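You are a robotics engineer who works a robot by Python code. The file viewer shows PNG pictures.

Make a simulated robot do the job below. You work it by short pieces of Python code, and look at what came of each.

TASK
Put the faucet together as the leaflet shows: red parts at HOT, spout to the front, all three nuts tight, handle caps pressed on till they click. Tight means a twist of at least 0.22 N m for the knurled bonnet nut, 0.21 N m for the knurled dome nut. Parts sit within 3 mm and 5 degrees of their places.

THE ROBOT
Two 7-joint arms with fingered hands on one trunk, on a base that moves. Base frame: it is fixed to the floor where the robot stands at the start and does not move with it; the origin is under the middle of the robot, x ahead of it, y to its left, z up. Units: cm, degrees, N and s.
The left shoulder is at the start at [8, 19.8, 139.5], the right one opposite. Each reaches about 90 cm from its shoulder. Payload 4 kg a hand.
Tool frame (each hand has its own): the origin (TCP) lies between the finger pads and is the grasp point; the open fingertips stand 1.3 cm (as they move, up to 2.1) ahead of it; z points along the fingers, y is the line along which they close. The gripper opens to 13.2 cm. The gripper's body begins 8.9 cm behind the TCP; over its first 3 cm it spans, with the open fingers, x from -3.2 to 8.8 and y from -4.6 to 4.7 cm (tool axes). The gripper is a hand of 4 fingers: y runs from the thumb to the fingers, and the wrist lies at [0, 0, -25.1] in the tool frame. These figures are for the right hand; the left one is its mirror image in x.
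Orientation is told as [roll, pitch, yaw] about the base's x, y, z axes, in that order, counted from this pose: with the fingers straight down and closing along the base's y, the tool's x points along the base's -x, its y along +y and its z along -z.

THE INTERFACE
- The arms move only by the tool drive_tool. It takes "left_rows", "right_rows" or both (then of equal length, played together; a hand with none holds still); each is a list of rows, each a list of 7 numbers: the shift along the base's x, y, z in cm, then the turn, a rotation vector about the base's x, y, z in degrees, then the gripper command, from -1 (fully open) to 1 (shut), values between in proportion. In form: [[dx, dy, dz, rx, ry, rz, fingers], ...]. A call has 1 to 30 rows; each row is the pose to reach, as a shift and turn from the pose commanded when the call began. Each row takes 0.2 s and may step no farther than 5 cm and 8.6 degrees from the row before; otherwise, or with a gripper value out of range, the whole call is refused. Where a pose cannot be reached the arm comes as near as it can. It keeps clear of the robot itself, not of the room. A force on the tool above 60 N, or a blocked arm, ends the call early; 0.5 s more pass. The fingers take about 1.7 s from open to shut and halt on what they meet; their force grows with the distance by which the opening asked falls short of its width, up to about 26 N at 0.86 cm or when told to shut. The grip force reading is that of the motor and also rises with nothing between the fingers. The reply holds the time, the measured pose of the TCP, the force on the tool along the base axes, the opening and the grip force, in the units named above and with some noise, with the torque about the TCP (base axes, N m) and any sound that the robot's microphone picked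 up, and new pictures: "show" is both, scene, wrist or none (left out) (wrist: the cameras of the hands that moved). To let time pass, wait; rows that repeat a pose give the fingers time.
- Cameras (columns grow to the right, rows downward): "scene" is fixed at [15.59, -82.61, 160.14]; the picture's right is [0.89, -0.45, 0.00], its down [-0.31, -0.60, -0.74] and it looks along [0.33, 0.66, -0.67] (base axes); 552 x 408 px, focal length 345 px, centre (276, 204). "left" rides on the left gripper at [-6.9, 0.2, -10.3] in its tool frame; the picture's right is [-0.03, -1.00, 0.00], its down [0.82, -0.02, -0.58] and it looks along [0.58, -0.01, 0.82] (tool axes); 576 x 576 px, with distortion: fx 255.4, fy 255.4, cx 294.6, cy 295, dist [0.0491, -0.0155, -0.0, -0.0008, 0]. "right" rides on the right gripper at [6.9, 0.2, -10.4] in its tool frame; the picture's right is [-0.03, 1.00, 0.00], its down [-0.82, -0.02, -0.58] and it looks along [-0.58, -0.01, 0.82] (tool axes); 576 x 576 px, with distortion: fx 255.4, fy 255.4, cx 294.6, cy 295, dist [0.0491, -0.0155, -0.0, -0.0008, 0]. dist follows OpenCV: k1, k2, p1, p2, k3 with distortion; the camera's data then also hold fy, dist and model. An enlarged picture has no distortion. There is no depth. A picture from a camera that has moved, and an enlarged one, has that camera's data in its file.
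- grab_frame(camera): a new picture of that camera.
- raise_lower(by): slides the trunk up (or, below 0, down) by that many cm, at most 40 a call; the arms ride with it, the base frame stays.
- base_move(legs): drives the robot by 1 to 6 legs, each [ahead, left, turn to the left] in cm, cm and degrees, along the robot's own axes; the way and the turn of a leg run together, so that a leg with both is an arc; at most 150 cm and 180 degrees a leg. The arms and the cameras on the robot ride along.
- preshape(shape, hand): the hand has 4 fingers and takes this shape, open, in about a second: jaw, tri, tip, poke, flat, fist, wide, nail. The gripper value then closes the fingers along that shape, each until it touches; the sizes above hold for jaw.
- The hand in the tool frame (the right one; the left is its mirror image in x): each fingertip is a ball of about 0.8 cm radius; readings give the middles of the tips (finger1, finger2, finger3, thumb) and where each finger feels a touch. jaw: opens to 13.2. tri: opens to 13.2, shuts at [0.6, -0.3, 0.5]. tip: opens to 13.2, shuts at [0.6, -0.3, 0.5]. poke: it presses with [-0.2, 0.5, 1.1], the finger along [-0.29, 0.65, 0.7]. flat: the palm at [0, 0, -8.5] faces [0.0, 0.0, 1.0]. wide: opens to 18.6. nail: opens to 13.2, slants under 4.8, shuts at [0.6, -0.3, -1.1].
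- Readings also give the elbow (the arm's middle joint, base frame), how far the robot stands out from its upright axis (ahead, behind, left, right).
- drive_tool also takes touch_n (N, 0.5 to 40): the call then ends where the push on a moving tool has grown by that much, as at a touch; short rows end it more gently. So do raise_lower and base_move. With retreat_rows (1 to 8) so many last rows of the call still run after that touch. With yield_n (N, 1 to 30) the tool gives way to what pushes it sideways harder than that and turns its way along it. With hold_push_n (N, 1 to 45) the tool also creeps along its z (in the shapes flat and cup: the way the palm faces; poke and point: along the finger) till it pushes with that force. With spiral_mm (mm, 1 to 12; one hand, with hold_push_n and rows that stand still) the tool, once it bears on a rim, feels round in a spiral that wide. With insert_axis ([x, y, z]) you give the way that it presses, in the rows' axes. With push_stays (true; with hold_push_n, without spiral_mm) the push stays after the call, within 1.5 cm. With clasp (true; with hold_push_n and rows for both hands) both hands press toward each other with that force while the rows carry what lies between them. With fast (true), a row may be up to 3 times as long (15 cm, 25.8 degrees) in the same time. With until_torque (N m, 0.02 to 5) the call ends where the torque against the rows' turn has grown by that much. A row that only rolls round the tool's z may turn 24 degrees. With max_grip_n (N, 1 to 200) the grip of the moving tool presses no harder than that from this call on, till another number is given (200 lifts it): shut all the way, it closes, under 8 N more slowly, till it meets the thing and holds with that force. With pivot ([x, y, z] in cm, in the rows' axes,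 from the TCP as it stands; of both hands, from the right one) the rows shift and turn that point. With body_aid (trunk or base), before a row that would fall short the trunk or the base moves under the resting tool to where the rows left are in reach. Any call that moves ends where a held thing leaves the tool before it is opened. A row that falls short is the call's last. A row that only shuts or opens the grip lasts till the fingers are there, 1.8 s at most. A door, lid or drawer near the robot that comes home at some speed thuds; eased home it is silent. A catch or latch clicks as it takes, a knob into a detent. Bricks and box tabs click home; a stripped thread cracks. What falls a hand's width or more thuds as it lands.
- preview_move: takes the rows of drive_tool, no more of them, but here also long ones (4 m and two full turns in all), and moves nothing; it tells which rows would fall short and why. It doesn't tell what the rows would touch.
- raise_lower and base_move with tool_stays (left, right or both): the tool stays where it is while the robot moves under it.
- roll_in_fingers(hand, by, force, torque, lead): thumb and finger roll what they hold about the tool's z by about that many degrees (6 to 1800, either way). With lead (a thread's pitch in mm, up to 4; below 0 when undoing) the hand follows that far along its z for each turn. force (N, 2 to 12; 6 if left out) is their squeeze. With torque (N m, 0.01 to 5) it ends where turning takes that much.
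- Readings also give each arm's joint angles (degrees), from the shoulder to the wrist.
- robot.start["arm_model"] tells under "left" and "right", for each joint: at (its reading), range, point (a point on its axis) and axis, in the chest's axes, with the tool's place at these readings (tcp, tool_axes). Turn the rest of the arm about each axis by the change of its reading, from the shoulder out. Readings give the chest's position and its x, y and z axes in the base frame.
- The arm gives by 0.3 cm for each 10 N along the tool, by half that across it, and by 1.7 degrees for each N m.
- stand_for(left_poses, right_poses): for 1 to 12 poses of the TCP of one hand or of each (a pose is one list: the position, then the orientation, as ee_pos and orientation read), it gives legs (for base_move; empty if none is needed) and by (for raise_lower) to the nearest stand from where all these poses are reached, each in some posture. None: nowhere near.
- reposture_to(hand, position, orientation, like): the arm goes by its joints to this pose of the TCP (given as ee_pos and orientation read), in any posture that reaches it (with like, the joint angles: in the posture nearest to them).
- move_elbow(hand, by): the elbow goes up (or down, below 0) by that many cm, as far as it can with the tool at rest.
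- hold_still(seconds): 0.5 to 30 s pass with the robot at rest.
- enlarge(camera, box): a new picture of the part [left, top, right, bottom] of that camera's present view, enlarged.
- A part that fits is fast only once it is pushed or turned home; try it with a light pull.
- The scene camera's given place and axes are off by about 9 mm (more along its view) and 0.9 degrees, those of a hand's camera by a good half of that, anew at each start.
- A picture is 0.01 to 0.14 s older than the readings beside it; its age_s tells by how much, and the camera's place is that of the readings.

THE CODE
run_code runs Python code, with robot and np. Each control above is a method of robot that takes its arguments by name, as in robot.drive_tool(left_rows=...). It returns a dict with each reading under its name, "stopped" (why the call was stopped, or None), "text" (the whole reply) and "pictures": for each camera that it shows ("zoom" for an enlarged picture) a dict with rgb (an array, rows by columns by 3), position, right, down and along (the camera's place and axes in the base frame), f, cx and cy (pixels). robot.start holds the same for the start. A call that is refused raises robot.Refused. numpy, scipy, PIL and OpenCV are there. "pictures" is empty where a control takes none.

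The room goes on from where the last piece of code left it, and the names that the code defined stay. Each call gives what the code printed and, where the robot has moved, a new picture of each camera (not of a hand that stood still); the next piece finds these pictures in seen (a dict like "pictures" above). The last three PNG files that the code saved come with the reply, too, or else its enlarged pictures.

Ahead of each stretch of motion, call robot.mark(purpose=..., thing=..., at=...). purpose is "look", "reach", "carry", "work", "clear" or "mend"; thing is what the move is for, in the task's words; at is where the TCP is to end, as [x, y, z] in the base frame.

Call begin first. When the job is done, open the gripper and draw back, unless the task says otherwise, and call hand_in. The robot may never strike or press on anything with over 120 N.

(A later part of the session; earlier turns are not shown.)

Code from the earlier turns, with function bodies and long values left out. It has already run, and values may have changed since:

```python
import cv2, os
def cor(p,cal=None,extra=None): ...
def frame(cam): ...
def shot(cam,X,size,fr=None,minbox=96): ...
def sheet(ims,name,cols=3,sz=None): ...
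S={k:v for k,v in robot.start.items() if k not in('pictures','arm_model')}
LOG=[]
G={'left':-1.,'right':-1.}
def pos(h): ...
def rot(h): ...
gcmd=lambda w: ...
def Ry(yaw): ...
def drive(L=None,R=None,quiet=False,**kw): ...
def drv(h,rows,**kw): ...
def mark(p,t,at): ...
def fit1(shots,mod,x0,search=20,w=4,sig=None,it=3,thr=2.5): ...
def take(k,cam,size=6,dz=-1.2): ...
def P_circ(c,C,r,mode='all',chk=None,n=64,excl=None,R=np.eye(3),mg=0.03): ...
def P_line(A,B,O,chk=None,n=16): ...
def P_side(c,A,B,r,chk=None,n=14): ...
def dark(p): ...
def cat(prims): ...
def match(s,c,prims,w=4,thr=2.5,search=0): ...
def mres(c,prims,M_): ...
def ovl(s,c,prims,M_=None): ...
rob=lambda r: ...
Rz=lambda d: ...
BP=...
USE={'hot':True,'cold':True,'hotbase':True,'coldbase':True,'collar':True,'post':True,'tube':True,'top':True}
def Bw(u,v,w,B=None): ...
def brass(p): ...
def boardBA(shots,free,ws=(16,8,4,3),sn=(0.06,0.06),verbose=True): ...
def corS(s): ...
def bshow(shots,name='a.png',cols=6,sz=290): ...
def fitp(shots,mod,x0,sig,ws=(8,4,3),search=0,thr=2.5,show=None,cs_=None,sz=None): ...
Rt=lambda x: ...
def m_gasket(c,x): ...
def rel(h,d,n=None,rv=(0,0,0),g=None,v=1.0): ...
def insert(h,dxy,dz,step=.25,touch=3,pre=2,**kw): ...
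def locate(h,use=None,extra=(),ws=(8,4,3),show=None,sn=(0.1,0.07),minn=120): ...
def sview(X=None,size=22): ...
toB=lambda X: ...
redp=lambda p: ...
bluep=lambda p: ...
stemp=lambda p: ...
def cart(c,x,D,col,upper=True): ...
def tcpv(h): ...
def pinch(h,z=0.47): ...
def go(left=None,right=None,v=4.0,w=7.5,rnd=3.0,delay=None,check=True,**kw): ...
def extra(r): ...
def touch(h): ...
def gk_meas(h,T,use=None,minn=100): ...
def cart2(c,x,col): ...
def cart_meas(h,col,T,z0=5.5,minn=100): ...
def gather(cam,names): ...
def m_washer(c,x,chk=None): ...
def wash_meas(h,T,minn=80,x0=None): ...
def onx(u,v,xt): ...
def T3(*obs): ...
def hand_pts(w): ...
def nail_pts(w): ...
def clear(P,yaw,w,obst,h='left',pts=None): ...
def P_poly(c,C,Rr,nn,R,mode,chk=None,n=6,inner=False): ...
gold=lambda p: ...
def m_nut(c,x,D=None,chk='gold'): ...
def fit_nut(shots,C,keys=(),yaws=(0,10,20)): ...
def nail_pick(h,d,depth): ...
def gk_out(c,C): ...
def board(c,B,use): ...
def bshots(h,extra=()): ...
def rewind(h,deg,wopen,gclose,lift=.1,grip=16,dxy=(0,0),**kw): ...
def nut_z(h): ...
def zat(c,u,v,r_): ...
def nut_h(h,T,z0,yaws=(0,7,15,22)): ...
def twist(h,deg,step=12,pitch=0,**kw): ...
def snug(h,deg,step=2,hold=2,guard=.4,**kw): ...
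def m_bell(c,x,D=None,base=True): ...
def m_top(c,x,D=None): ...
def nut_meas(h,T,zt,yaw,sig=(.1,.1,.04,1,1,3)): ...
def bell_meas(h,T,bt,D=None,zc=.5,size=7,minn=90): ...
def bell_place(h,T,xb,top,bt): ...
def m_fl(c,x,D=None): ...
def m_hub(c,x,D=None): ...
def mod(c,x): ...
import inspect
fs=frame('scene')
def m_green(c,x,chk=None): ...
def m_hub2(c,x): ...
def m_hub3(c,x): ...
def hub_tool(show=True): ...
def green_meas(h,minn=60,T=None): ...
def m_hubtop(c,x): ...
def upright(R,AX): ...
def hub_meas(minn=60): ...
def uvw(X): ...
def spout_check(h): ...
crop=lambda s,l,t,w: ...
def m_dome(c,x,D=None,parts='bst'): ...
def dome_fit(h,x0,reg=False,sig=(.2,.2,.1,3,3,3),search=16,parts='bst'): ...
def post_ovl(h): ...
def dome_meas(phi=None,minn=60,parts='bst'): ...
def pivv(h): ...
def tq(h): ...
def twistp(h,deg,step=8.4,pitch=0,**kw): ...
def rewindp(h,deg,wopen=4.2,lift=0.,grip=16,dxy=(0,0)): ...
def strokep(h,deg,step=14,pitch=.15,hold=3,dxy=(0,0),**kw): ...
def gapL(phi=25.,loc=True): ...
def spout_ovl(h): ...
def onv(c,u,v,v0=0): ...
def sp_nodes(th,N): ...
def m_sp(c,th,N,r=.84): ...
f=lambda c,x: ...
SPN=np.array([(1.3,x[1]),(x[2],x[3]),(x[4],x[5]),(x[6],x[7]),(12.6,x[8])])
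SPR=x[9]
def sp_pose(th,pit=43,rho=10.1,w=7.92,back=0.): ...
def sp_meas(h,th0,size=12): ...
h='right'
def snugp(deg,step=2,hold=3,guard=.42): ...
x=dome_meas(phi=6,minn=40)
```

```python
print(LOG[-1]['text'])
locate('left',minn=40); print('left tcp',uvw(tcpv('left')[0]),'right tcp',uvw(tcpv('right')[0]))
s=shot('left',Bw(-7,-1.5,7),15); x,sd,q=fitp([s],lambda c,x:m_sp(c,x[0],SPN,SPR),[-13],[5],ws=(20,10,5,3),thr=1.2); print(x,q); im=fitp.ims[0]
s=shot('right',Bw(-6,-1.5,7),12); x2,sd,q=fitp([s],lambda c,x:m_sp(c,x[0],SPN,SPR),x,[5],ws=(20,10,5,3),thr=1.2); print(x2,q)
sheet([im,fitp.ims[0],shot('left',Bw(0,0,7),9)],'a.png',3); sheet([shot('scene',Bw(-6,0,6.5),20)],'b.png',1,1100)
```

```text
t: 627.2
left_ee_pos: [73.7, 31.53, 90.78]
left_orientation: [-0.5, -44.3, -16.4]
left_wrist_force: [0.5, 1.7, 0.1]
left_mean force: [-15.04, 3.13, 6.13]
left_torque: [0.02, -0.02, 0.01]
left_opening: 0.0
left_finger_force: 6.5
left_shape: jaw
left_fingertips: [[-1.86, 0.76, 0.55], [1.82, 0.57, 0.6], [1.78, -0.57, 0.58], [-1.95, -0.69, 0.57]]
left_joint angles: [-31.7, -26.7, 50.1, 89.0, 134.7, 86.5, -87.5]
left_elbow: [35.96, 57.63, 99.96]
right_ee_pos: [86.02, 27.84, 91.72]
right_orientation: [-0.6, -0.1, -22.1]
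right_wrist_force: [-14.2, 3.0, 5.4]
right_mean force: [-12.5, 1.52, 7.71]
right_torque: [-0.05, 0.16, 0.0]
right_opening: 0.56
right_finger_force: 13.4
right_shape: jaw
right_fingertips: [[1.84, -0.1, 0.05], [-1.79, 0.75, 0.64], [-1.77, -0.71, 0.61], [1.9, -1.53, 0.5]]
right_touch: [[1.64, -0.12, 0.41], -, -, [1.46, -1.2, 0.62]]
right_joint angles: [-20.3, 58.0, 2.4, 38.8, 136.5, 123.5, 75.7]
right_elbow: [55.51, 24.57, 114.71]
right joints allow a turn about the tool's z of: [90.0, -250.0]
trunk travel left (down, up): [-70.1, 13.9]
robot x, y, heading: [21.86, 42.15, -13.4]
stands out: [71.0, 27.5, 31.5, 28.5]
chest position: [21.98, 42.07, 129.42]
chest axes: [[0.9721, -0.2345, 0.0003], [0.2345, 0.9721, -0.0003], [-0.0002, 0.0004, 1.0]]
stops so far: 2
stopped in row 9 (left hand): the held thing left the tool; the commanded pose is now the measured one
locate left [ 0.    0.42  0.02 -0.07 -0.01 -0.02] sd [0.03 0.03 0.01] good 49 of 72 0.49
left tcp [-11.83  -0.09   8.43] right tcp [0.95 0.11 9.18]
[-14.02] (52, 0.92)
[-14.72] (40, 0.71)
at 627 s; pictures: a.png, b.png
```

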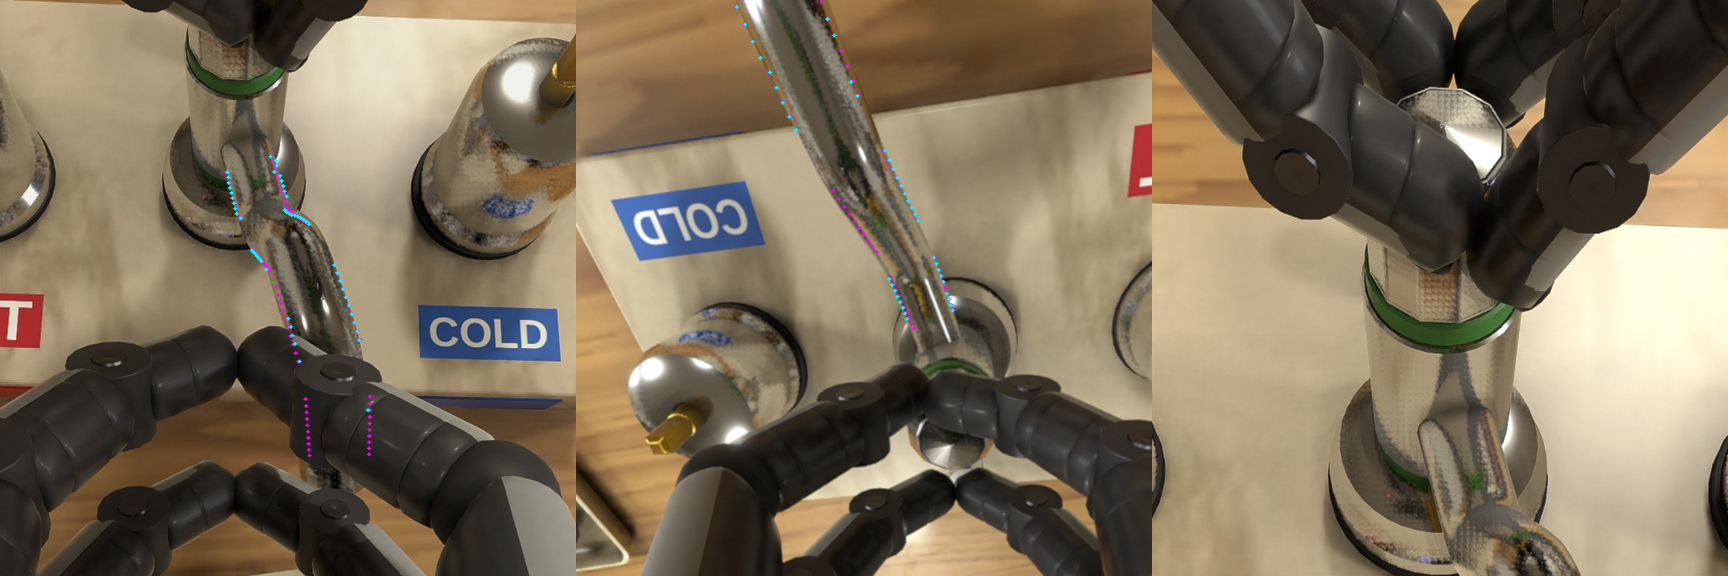

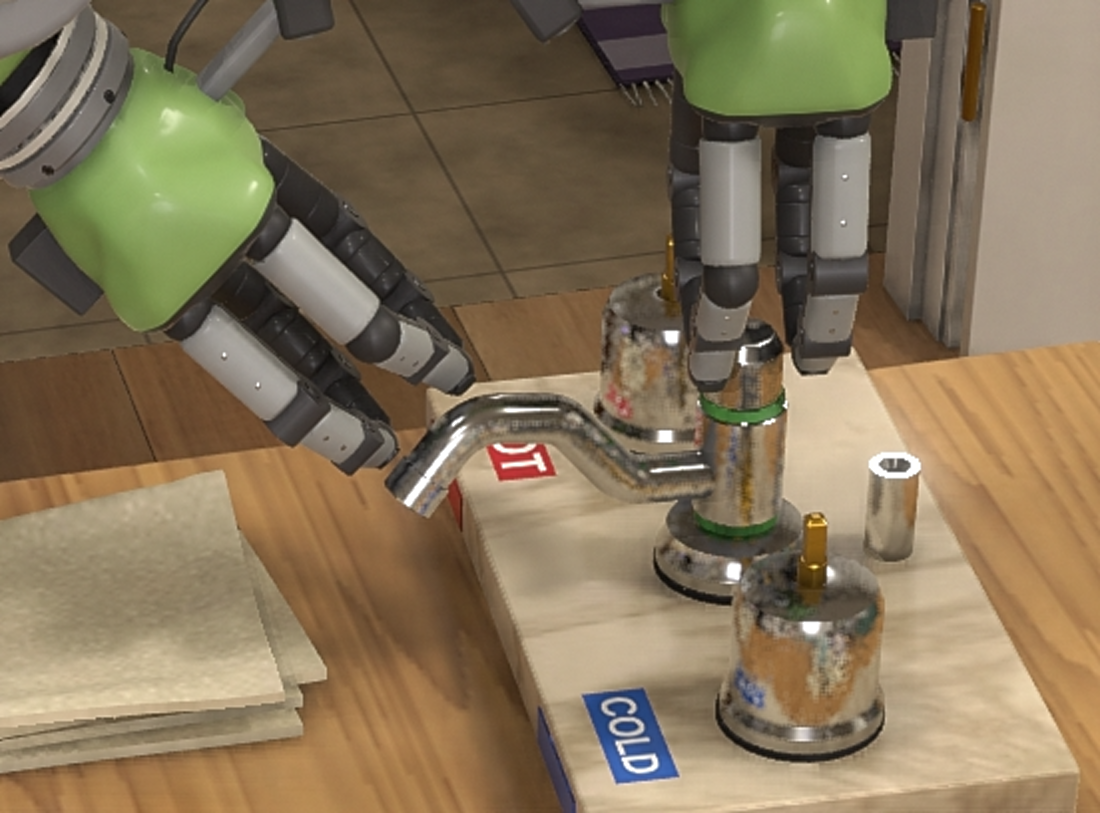

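```python
for r_ in LOG[-5:]: print(r_['t'],r_['left_finger_force'],r_['left_opening'],r_['left_wrist_force'],r_['left_ee_pos'],r_['right_ee_pos'],r_['chest position'],r_['chest axes'][2],r_['robot x, y, heading'])
shs=bshots('left')+bshots('right')+[shot('scene',Bw(0,0,1),20)]
for s in shs: s['use_']=dict(USE)
def bfit(shs,use=None):
    u=dict(USE,**(use or {}))
    f=lambda c,x: board(c,dict(BP,x=BP['x']+x[0],y=BP['y']+x[1],psi=BP['psi']+x[2]),u)
    x,sd,q=fitp(shs,f,[0,0,0],[1,1,3],ws=(30,20,10,5,3),thr=2.5,cs_=[cor(s) if s['cam']!='scene' else corS(s) for s in shs]); return x,sd,q
for cam in('left','right','scene'):
    ss=[s for s in shs if s['cam']==cam]; print(cam,bfit(ss)); globals()['im_'+cam]=list(fitp.ims)
sheet(im_left+im_right,'a.png',6,290); sheet(im_scene,'b.png',1,1100)
```

```text
619.6 10.3 0.91 [-1.6, 2.1, -1.0] [73.86, 31.71, 89.13] [86.83, 28.64, 90.65] [22.39, 41.89, 129.51] [0.003, -0.0005, 1.0] [21.88, 42.14, -13.4]
621.7 10.3 0.93 [-1.8, 3.1, -1.5] [73.9, 31.69, 89.27] [86.93, 28.21, 90.71] [22.39, 41.94, 129.51] [0.003, -0.0001, 1.0] [21.88, 42.14, -13.4]
624.0 10.3 0.93 [-1.8, 1.6, -1.5] [73.89, 31.68, 89.25] [86.75, 27.82, 90.68] [22.47, 41.92, 129.46] [0.0032, -0.0004, 1.0] [21.88, 42.14, -13.4]
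624.9 10.1 0.93 [-2.5, 2.5, -0.9] [73.9, 31.67, 89.25] [86.79, 27.8, 90.68] [22.49, 41.91, 129.46] [0.0034, -0.0005, 1.0] [21.88, 42.14, -13.4]
627.2 6.5 0.0 [0.5, 1.7, 0.1] [73.7, 31.53, 90.78] [86.02, 27.84, 91.72] [21.98, 42.07, 129.42] [-0.0002, 0.0004, 1.0] [21.86, 42.15, -13.4]
left (array([ 0.53, -0.18, -0.07]), array([0.  , 0.01, 0.02]), (159, 0.68))
right (array([ 0.5 , -0.08,  0.04]), array([0.  , 0.01, 0.02]), (139, 0.3))
scene (array([ 0.41, -0.05, -0.06]), array([0.02, 0.03, 0.14]), (148, 0.21))
at 627 s; pictures: a.png, b.png
```

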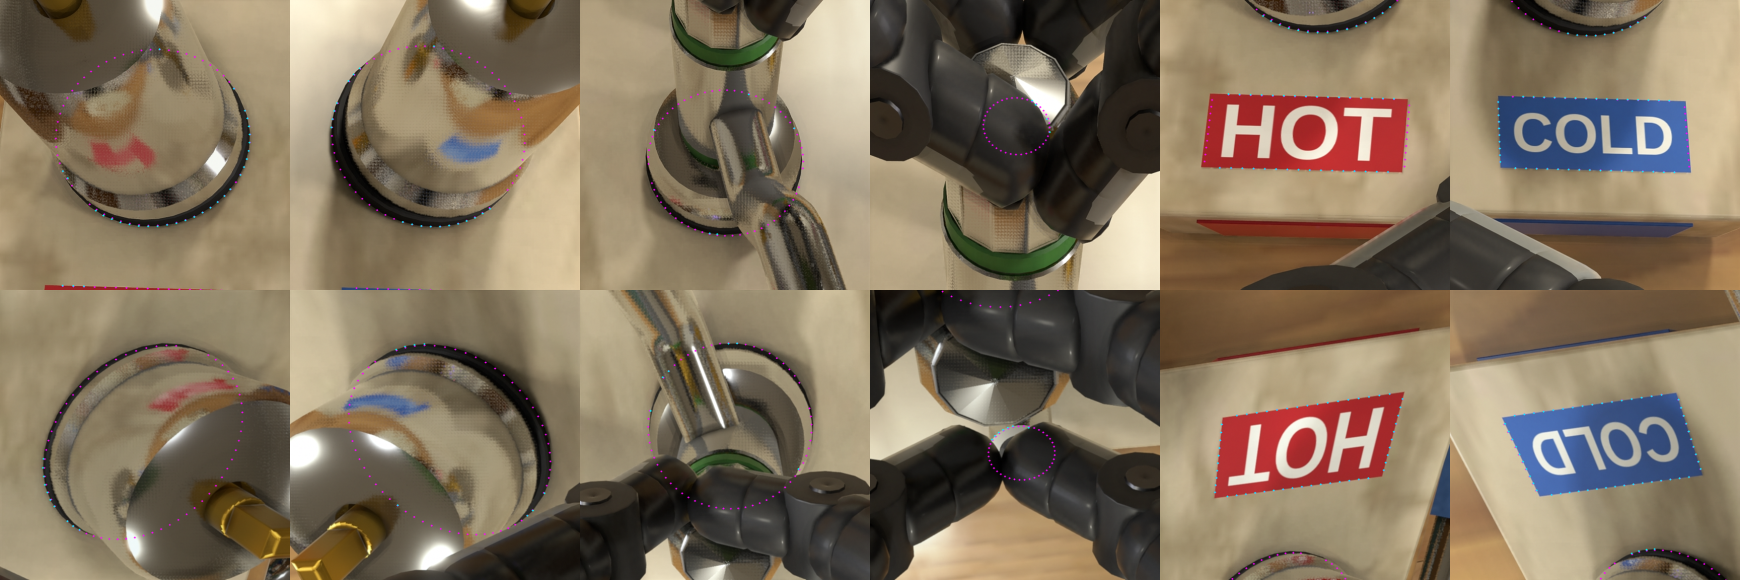

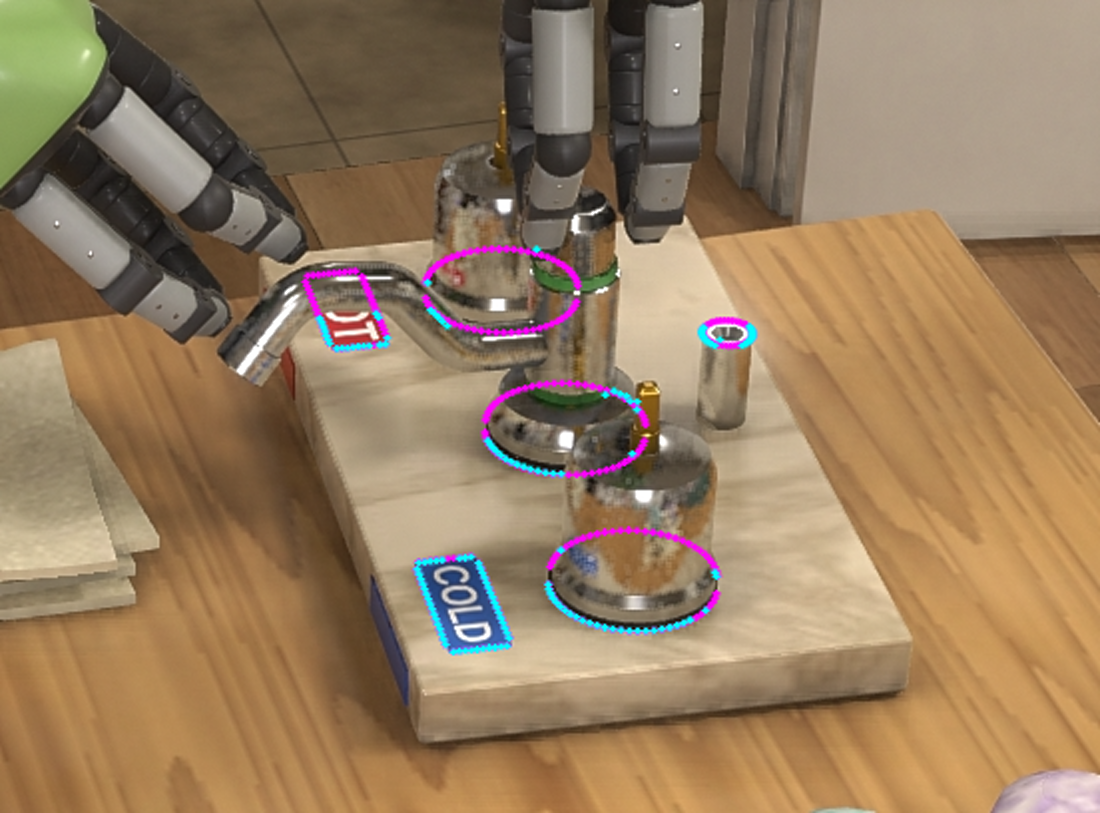

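```python
fn=frame('scene'); A=np.asarray(fs['rgb']).astype(np.float32).mean(2); B=np.asarray(fn['rgb']).astype(np.float32).mean(2)
for name,(l,t,r_,b_) in dict(mat=(255,340,330,395),corner=(470,320,530,390),dish=(312,158,358,185),leaf=(400,140,470,215),iron=(390,75,445,135),door=(330,20,420,90)).items():
    w=np.hanning(b_-t)[:,None]*np.hanning(r_-l)[None]
    print(name,np.round(cv2.phaseCorrelate(A[t:b_,l:r_].copy(),B[t:b_,l:r_].copy(),w.astype(np.float32))[0],2))
sheet([fs,fn],'a.png',2,800)
```

```text
mat [0.6  0.05]
corner [ 0.01 -0.03]
dish [-16.9    7.67]
leaf [0.03 0.5 ]
iron [-0.02  0.03]
door [-0.13  0.14]
at 627 s; pictures: a.png
```

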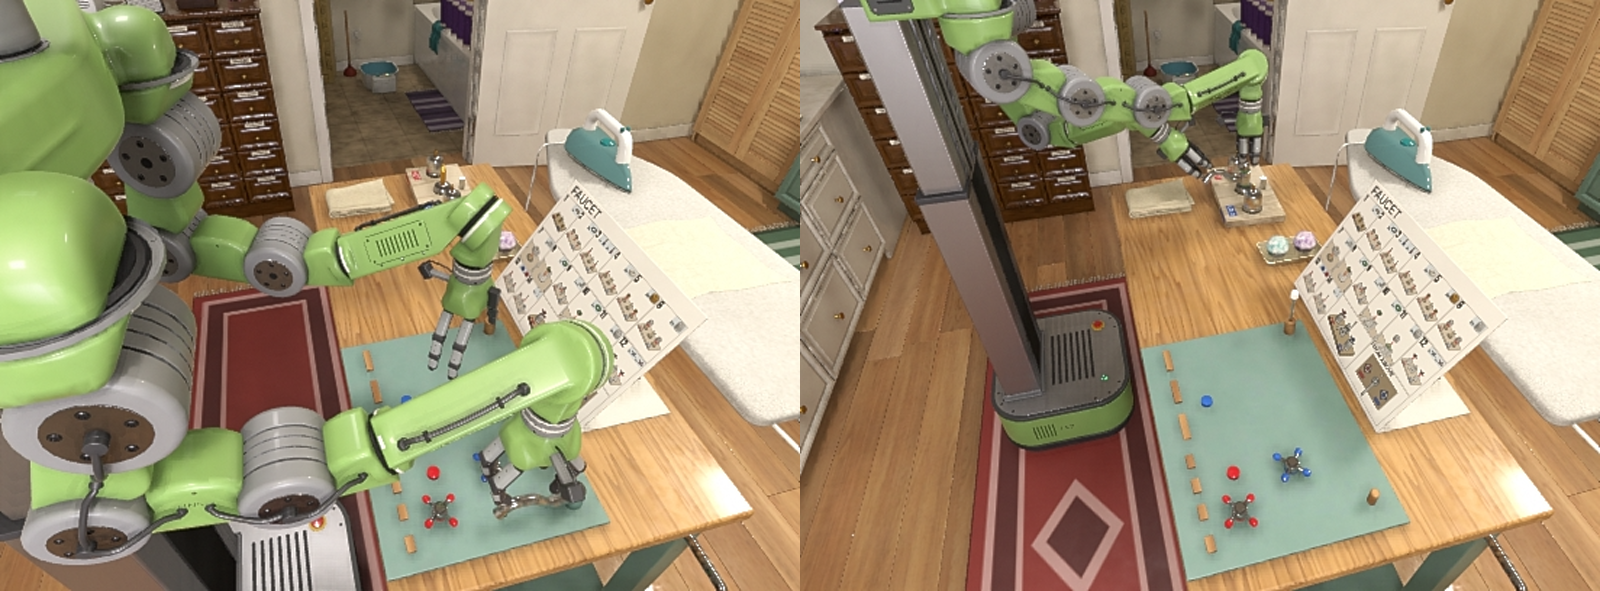

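```python
mark('mend','dome nut',pos('right')+[0,0,1])
g=gcmd(4.2); dl=-rot('left')[:,2]*2.0; gl=G['left']
R_=[[-.1,.03,.2,0,0,0,gcmd(1.0)],[-.15,.05,.5,0,0,0,gcmd(2.2)],[-.15,.05,.8,0,0,0,gcmd(3.4)],[-.1,.03,1.0,0,0,0,g],[-.1,.03,1.0,0,0,0,g],[-.1,.03,1.0,0,0,0,g]]
L_=[list(dl*k)+[0,0,0,gg] for k,gg in[(.2,gl),(.5,gl),(.8,gcmd(1)),(1,gcmd(2.5)),(1,gcmd(4)),(1,gcmd(4.5))]]
r=drive(L_,R_); touch('left'); touch('right')
shs=bshots('left')+bshots('right')+[shot('scene',Bw(0,0,1),20)]
fits={}
for cam in('left','right','scene'):
    ss=[s for s in shs if s['cam']==cam]; fits[cam]=bfit(ss); print(cam,fits[cam])
sheet([shot('right',Bw(.4,0,8),6),shot('left',Bw(.4,0,7),7),shot('scene',Bw(0,0,5),12)],'a.png',3,576)
```

```text
left t 630.0 pos [72.38 31.93 91.73] ab [63.01 47.83] ori [-0.5, -44.0, -16.4] F [0.5, -1.0, 0.8] T [0.0, -0.01, 0.0] open 4.31 grip 0.1
right t 630.0 pos [86.21 27.74 92.24] ab [77.43 46.96] ori [-0.7, -0.6, -21.9] F [0.1, 0.9, 0.0] T [0.01, -0.03, 0.01] open 4.21 grip 0.1
left touch None
right touch None
left (array([ 0.42, -0.09, -0.08]), array([0.  , 0.01, 0.02]), (167, 0.49))
right (array([ 0.3 , -0.11, -0.04]), array([0.01, 0.01, 0.08]), (67, 0.44))
scene (array([ 0.4 , -0.06, -0.06]), array([0.02, 0.03, 0.13]), (156, 0.22))
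at 630 s; pictures: scene, right, left, a.png
```

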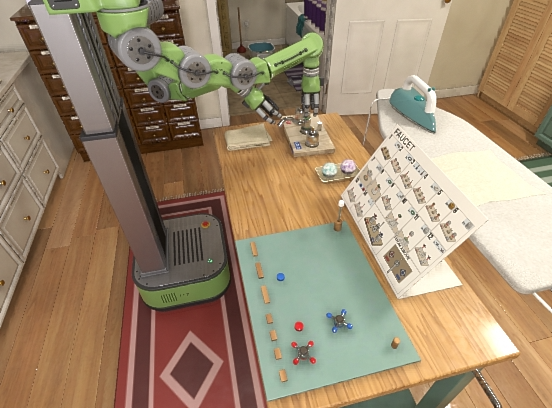

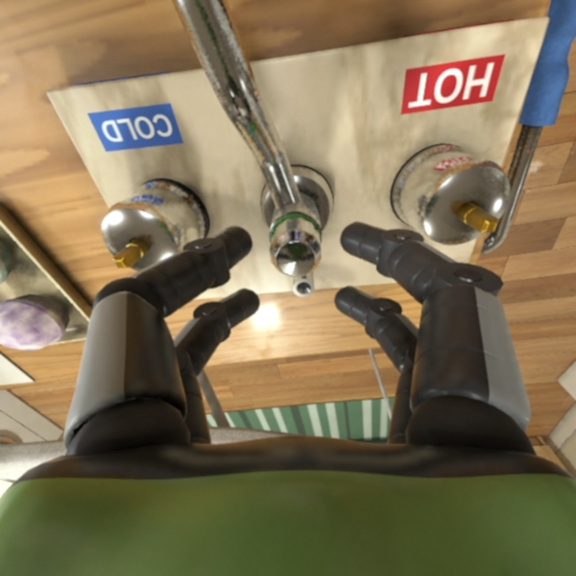

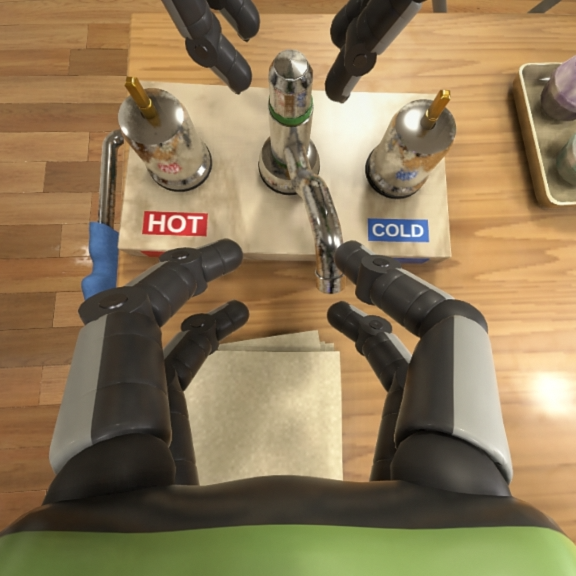

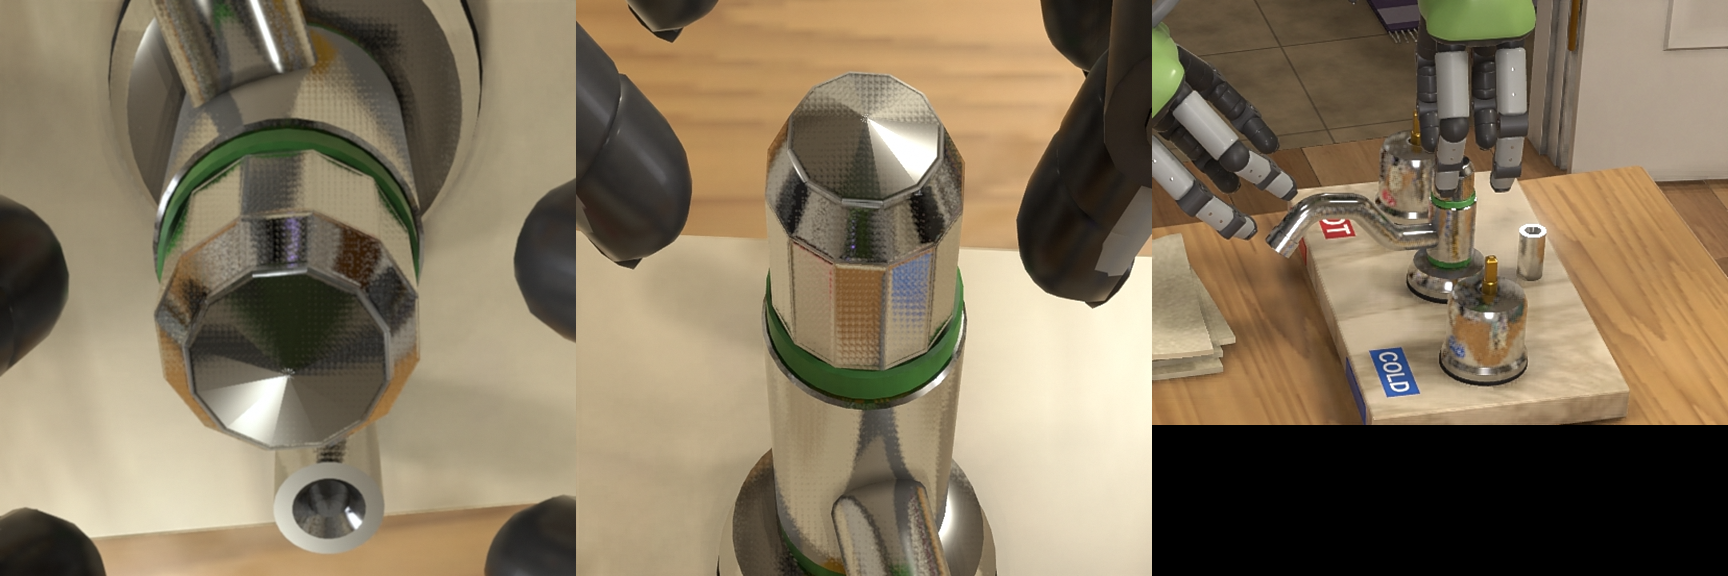

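```python
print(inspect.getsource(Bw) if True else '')
BP['x']+=.40; BP['y']-=.08; BP['psi']-=.06; PSI=BP['psi']; POST=Bw(0,0,0); HOT=Bw(0,10.126,2.945); COLD=Bw(0,-10.126,2.945); uu=Bw(1,0,0)-POST; vv=Bw(0,1,0)-POST; print(POST)
def nut_ang(h,phi):
    locate(h,minn=40); best=None
    s=shot(h,Bw(0,0,8.2),5)
    for p in (phi,phi+10,phi-10):
        x,sd,q=fitp([s],lambda c,x:m_dome(c,np.r_[x[:3],0,0,x[3]]),[POST[0],POST[1],89.2,p],[.1,.1,.2,8],ws=(10,5,3,2),search=12,thr=1.0)
        if best is None or q[0]/(q[1]+.3)>best[1][0]/(best[1][1]+.3): best=(x,q,fitp.ims[0])
    print(h,'nut',best[0],'angle',best[0][3]%30,best[1]); nut_ang.sh=corS(s)['position']-cor(s)['position']; return best
b1=nut_ang('left',3); b2=nut_ang('right',3)
th=sp_meas('left',-14,15)
sheet([b1[2],b2[2],fitp.ims[0]],'a.png',3)
```

```text
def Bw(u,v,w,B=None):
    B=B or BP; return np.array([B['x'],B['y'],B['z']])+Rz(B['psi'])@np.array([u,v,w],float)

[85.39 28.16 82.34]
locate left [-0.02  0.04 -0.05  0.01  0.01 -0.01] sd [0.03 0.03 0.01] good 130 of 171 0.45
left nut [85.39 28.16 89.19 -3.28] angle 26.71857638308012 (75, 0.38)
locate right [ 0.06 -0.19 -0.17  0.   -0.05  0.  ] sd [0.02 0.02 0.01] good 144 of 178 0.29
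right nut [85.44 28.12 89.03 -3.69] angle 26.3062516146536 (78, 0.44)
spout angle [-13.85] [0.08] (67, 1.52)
at 630 s; pictures: a.png
```

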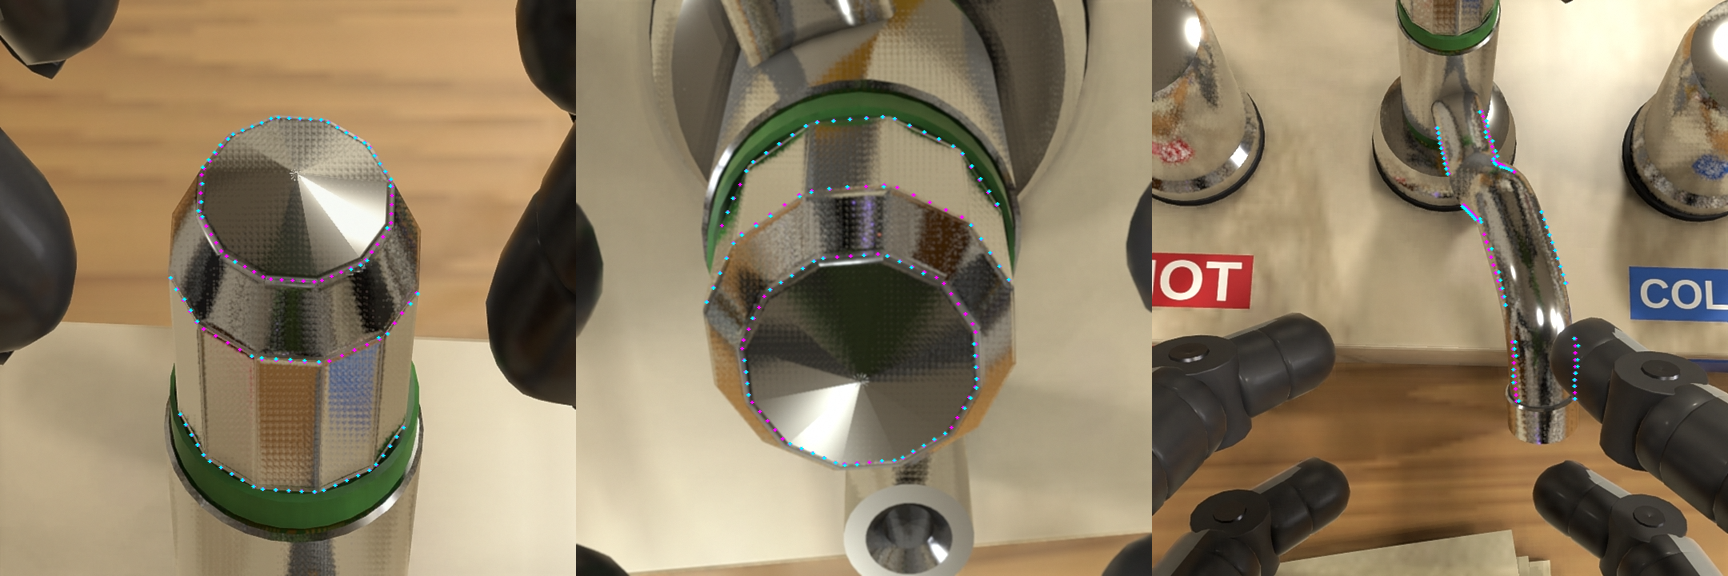

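```python
h='right'; yr=-17.5
tgt=np.r_[(b2[0][:2]+POST[:2])/2,90.65]-nut_ang.sh
d=tgt-tcpv(h)[0]; print(d)
mark('mend','dome nut',pos(h)+d)
go(None,[(pos(h)+d*[.8,.8,.3],yr,None),(pos(h)+d,yr,gcmd(3.4))],v=.6,rnd=.3)
b2=nut_ang(h,-3.5); nt=rot(h).T@(b2[0][:3]-nut_ang.sh-tcpv(h)[0]); print('nut in tool',nt)
sheet([b2[2],shot('left',Bw(0,0,8),9)],'a.png',2)
```

```text
[-0.69  0.25 -1.42]
right t 631.4 pos [85.45 27.91 90.74] ab [76.66 46.95] ori [0.1, -0.2, -17.2] F [1.0, 0.3, -0.4] T [0.0, -0.02, -0.03] open 3.43 grip 0.0
locate right [ 0.09 -0.04 -0.12 -0.03 -0.02 -0.03] sd [0.02 0.02 0.01] good 135 of 166 0.28
right nut [85.36 28.16 89.26 -3.28] angle 26.715851646827574 (67, 0.52)
nut in tool [0.03 0.01 1.5 ]
at 631 s; pictures: scene, right, a.png
```

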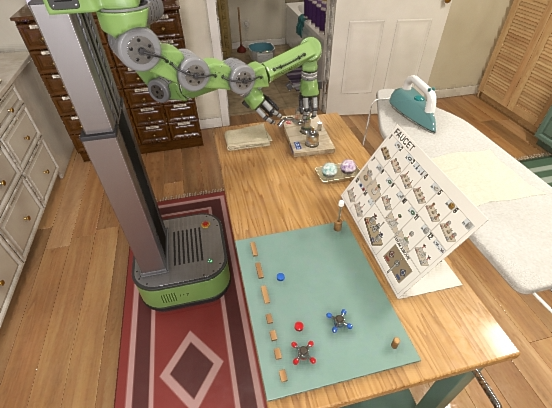

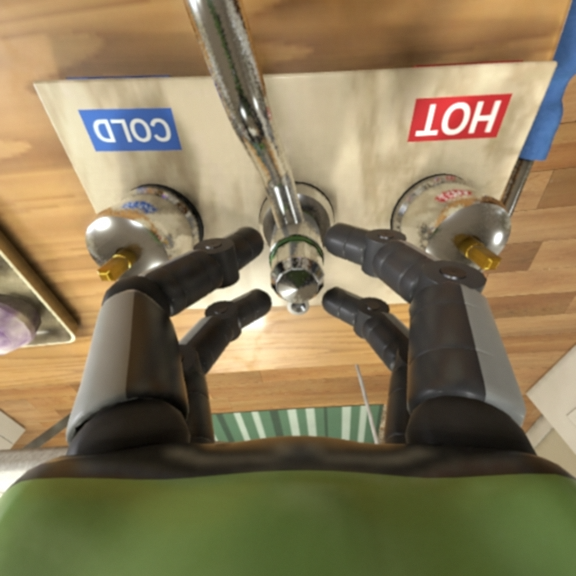

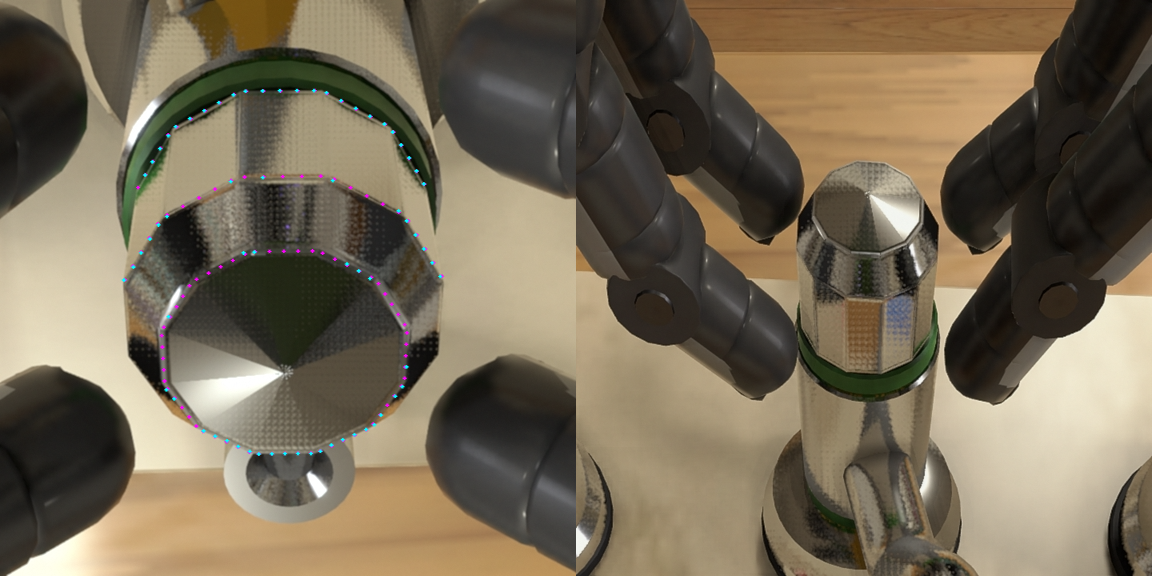

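```python
r=drv(h,[[0,0,0,0,0,0,gcmd(2.2)]]+[[0,0,0,0,0,0,1]]*4,max_grip_n=16); touch(h); print(S['right_fingertips'],S.get('right_mean force'))
sheet([shot(h,Bw(0,0,8.2),8),shot('left',Bw(0,0,8),9)],'a.png',2)
```

```text
right t 633.8 pos [85.51 27.93 90.58] ab [76.71 46.99] ori [0.1, -0.2, -17.2] F [3.4, 2.4, -0.6] T [0.01, -0.07, -0.02] open 0.01 grip 16.2
right touch None
[[1.81, 0.64, 0.36], [-1.74, 0.47, 0.33], [-1.84, -0.5, 0.29], [1.86, -0.04, 0.3]] [0.28, 0.36, 0.05]
at 634 s; pictures: scene, right, a.png
```

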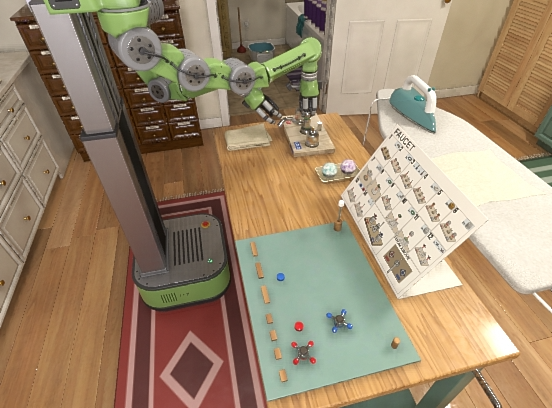

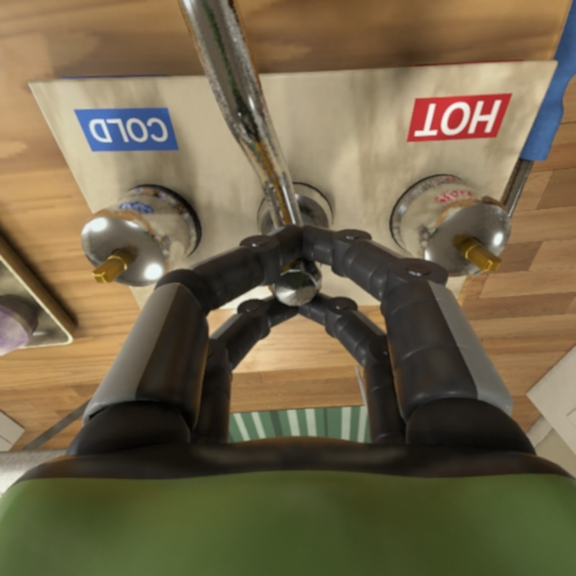

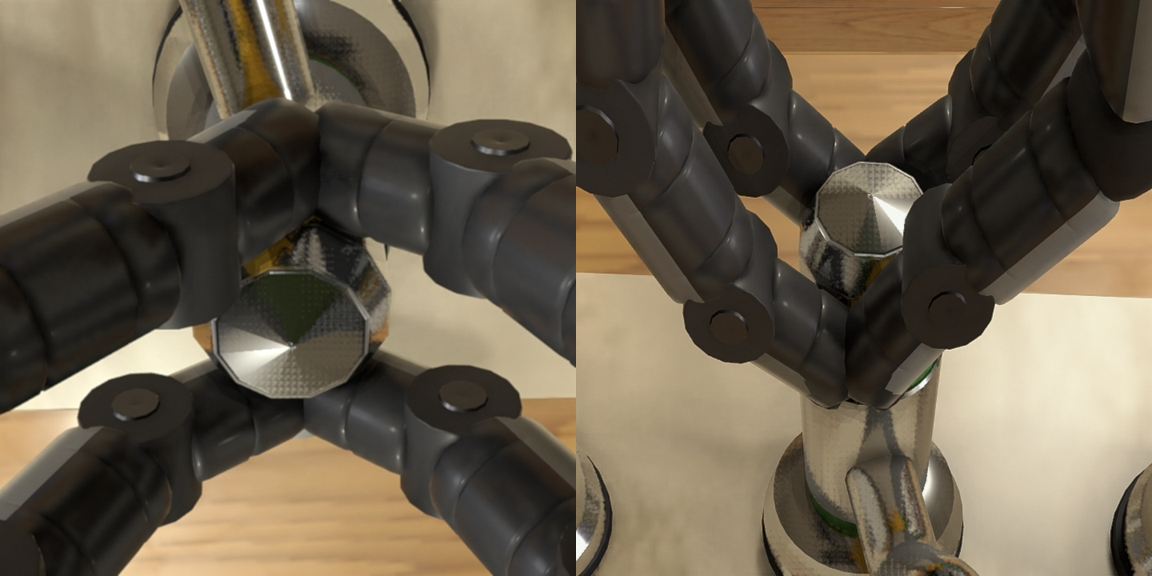

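```python
def snugc(deg,step=2,hold=3,guard=.4):
    n=int(np.ceil(abs(deg)/step)); a=[deg*(i+1)/n for i in range(n)]+[deg]*hold
    r=drv(h,[[0,0,0,0,0,x,1] for x in a],until_torque=guard); touch(h); print(S['right_fingertips'],S.get('right_mean force')); return S['right_torque'][2]
t=snugc(-10)
def top_ang(hh,phi):
    s=shot(hh,Bw(0,0,9.1),4.5)
    x,sd,q=fitp([s],lambda c,x:m_dome(c,np.r_[x[:3],0,0,x[3]],None,'t'),[POST[0],POST[1],89.2,phi],[.15,.15,.1,8],ws=(10,5,3,2),search=12,thr=1.0); print(hh,'top angle',x,q); return fitp.ims[0]
sheet([top_ang('right',-8),top_ang('left',-8)],'a.png',2)
```

```text
right t 635.7 pos [85.5  27.92 90.62] ab [76.7  46.97] ori [0.1, 0.1, -27.4] F [2.6, 2.3, 0.5] T [-0.06, -0.1, 0.0] open 0.01 grip 16.0
right touch None
[[1.85, 0.45, 0.45], [-1.8, 0.63, 0.42], [-1.8, -0.47, 0.31], [2.12, -0.05, 0.21]] [2.21, 2.6, -0.15]
right top angle [85.56 28.01 89.2  -3.6 ] (41, 0.41)
left top angle [85.51 28.03 89.26 -4.44] (40, 0.39)
at 636 s; pictures: scene, right, a.png
```

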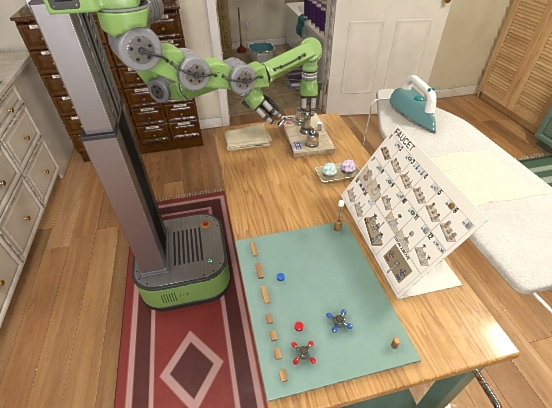

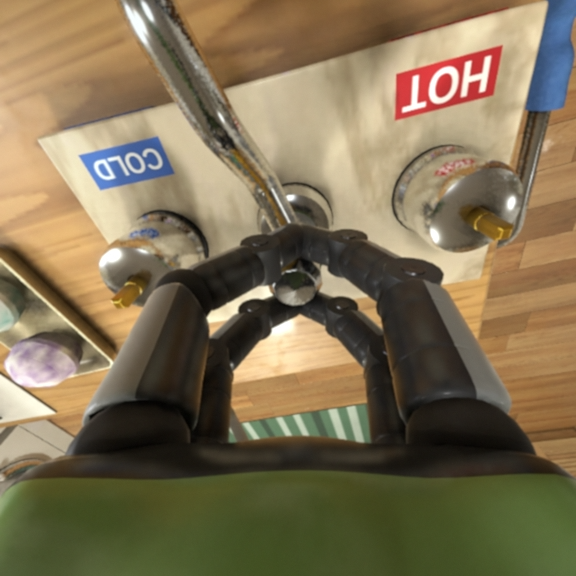

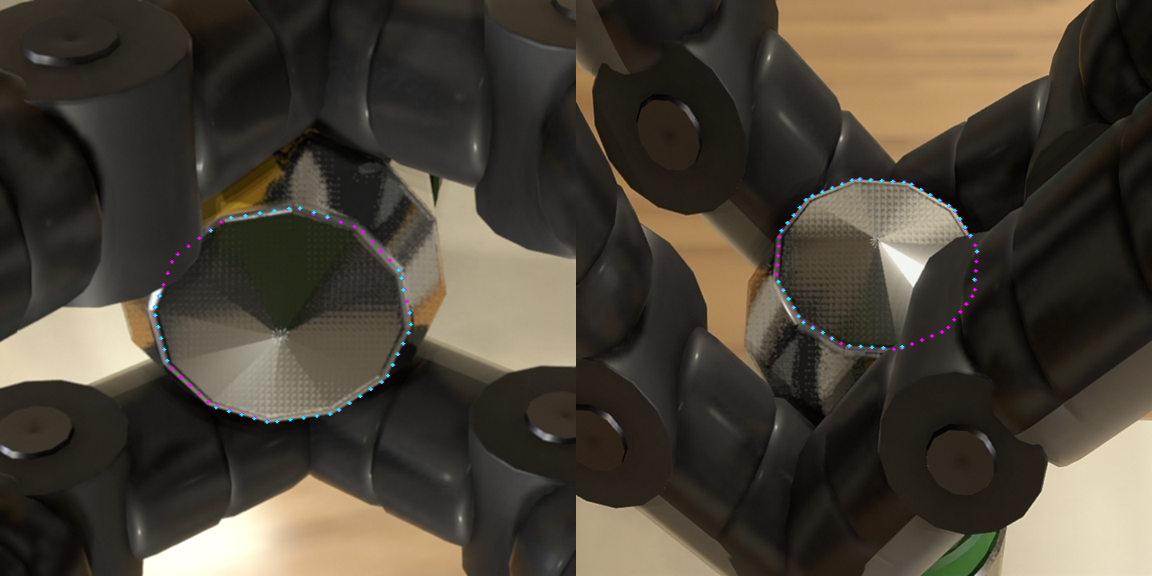

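```python
yr=-16.5; g=gcmd(3.9); sh=nut_ang.sh
tgt=np.r_[POST[:2],90.68]-sh-Ry(yr)@[1.81,.03,0]; d=tgt-tcpv(h)[0]; dy=yr-S['right_orientation'][2]; print(d,dy)
rows=[[0,0,0,0,0,0,g]]+[list(d*k)+[0,0,dy*k,g] for k in(.15,.45,.75,.93,1,1)]
r=drv(h,rows)
b2=nut_ang(h,-3.5); nt=rot(h).T@(b2[0][:3]-nut_ang.sh-tcpv(h)[0]); print('nut in tool',nt)
b1=nut_ang('left',-3.5)
sheet([b2[2],shot('left',Bw(0,0,8),7)],'a.png',2)
```

```text
[ 1.59 -0.56  0.03] 10.899999999999999
right t 637.9 pos [87.14 27.5  90.71] ab [78.39 46.95] ori [0.3, 0.1, -16.8] F [1.0, 0.4, -0.1] T [-0.01, -0.01, -0.04] open 3.9 grip 0.1
locate right [-0.04 -0.14 -0.12  0.01 -0.06  0.01] sd [0.02 0.02 0.01] good 153 of 177 0.22
right nut [85.42 28.15 89.04 -4.14] angle 25.859581277257398 (79, 0.54)
nut in tool [ 1.71 -0.03  1.68]
locate left [ 0.01  0.2  -0.07 -0.02 -0.03  0.05] sd [0.03 0.03 0.01] good 132 of 183 0.43
left nut [85.4  28.18 89.19 -3.66] angle 26.341179101160947 (86, 0.54)
at 638 s; pictures: scene, right, a.png
```

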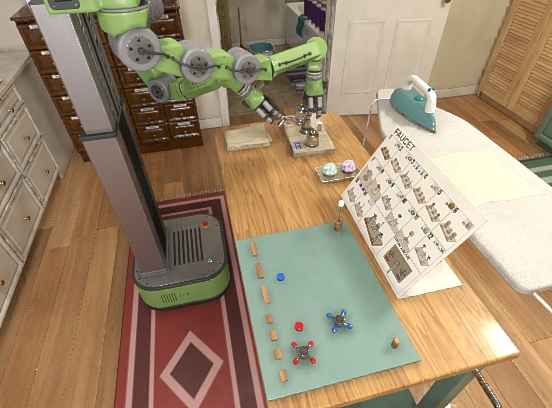

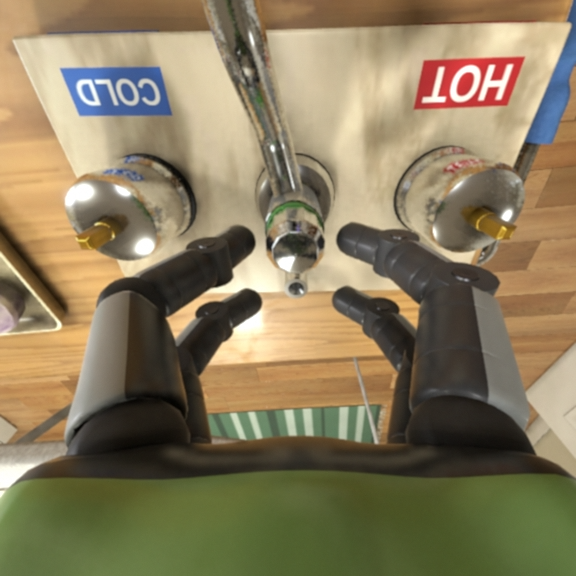

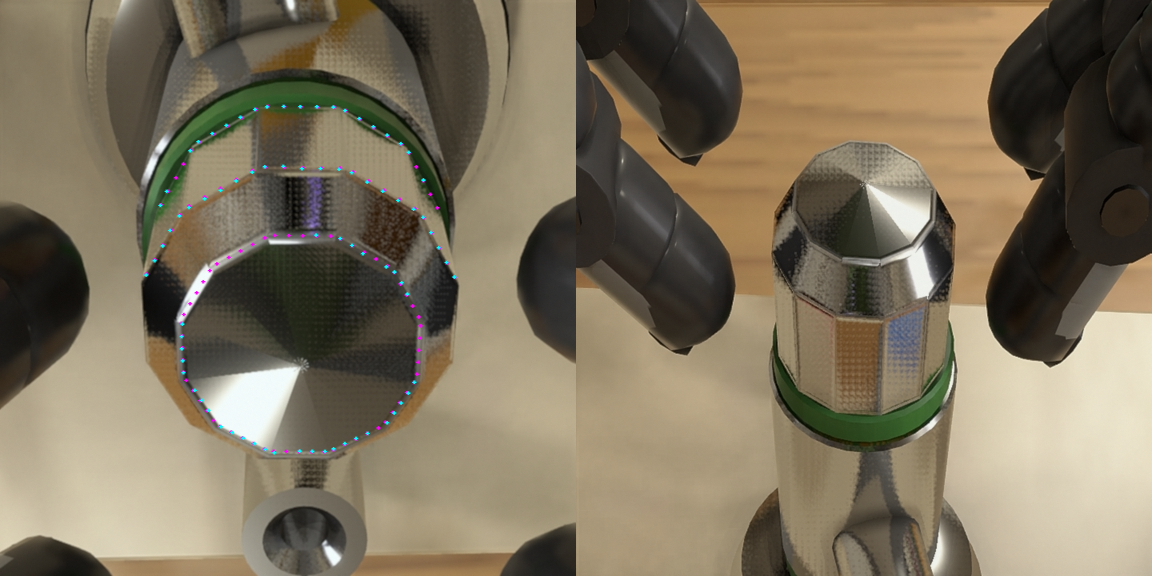

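```python
d=rot(h)@[-.03,-.05,0]
r=drv(h,[list(d)+[0,0,0,gcmd(3.2)]]+[list(d)+[0,0,0,1]]*6,max_grip_n=24); touch(h); tq(h); print(S['right_fingertips'],S.get('right_mean force'))
assert S['right_finger_force']>15 and S['right_touch'][0] and S['right_touch'][3]
t=snugp(-18,step=2.25,hold=2,guard=.33)
b1=nut_ang('left',10); b2=nut_ang(h,b1[0][3]); print('lag',(b1[0][3]-S['right_orientation'][2])%30-15, rot(h).T@(b2[0][:3]-nut_ang.sh-tcpv(h)[0]))
th=sp_meas('left',-14,15)
sheet([b2[2],b1[2]],'a.png',2)
```

```text
right t 640.5 pos [87.29 27.37 90.74] ab [78.57 46.85] ori [0.3, 0.1, -16.7] F [0.6, 0.4, 0.3] T [-0.01, -0.02, -0.01] open 1.47 grip 24.7
right touch [[1.92, 1.43, 0.49], None, None, [1.79, -1.29, 0.39]]
   torque about nut axis 0.000  (TCP -0.01) F in tool [-0.46  0.56 -0.3 ]
[[1.82, 1.89, 0.48], [-1.72, 0.49, 0.36], [-1.83, -0.45, 0.42], [1.88, -1.78, 0.38]] [-0.05, 0.13, -0.02]
right t 644.2 pos [86.81 26.93 90.76] ab [78.21 46.31] ori [0.3, -0.1, -34.1] F [0.0, 2.4, 0.3] T [0.05, 0.01, 0.18] open 1.48 grip 23.8
   torque about nut axis 0.215  (TCP 0.18) F in tool [ 1.35  1.99 -0.29]
right touch [[1.82, 1.42, 0.46], None, None, [1.79, -1.31, 0.36]]
[[1.82, 1.89, 0.48], [-1.72, 0.49, 0.36], [-1.83, -0.45, 0.42], [1.85, -1.78, 0.45]] [0.12, 2.29, 0.04] left F [0.1, 0.2, -0.9]
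locate left [ 0.01  0.2  -0.07 -0.04 -0.02  0.05] sd [0.03 0.02 0.01] good 128 of 164 0.32
left nut [85.34 28.18 89.24 16.49] angle 16.48749541493594 (84, 0.41)
locate right [-0.03 -0.07 -0.17  0.04 -0.    0.02] sd [0.02 0.02 0.01] good 116 of 161 0.31
right nut [85.37 28.14 89.3  16.71] angle 16.71335280875489 (72, 0.55)
lag 5.587495414935944 [1.8  0.08 1.39]
spout angle [-13.33] [0.1] (39, 1.06)
at 644 s; pictures: scene, right, a.png
```

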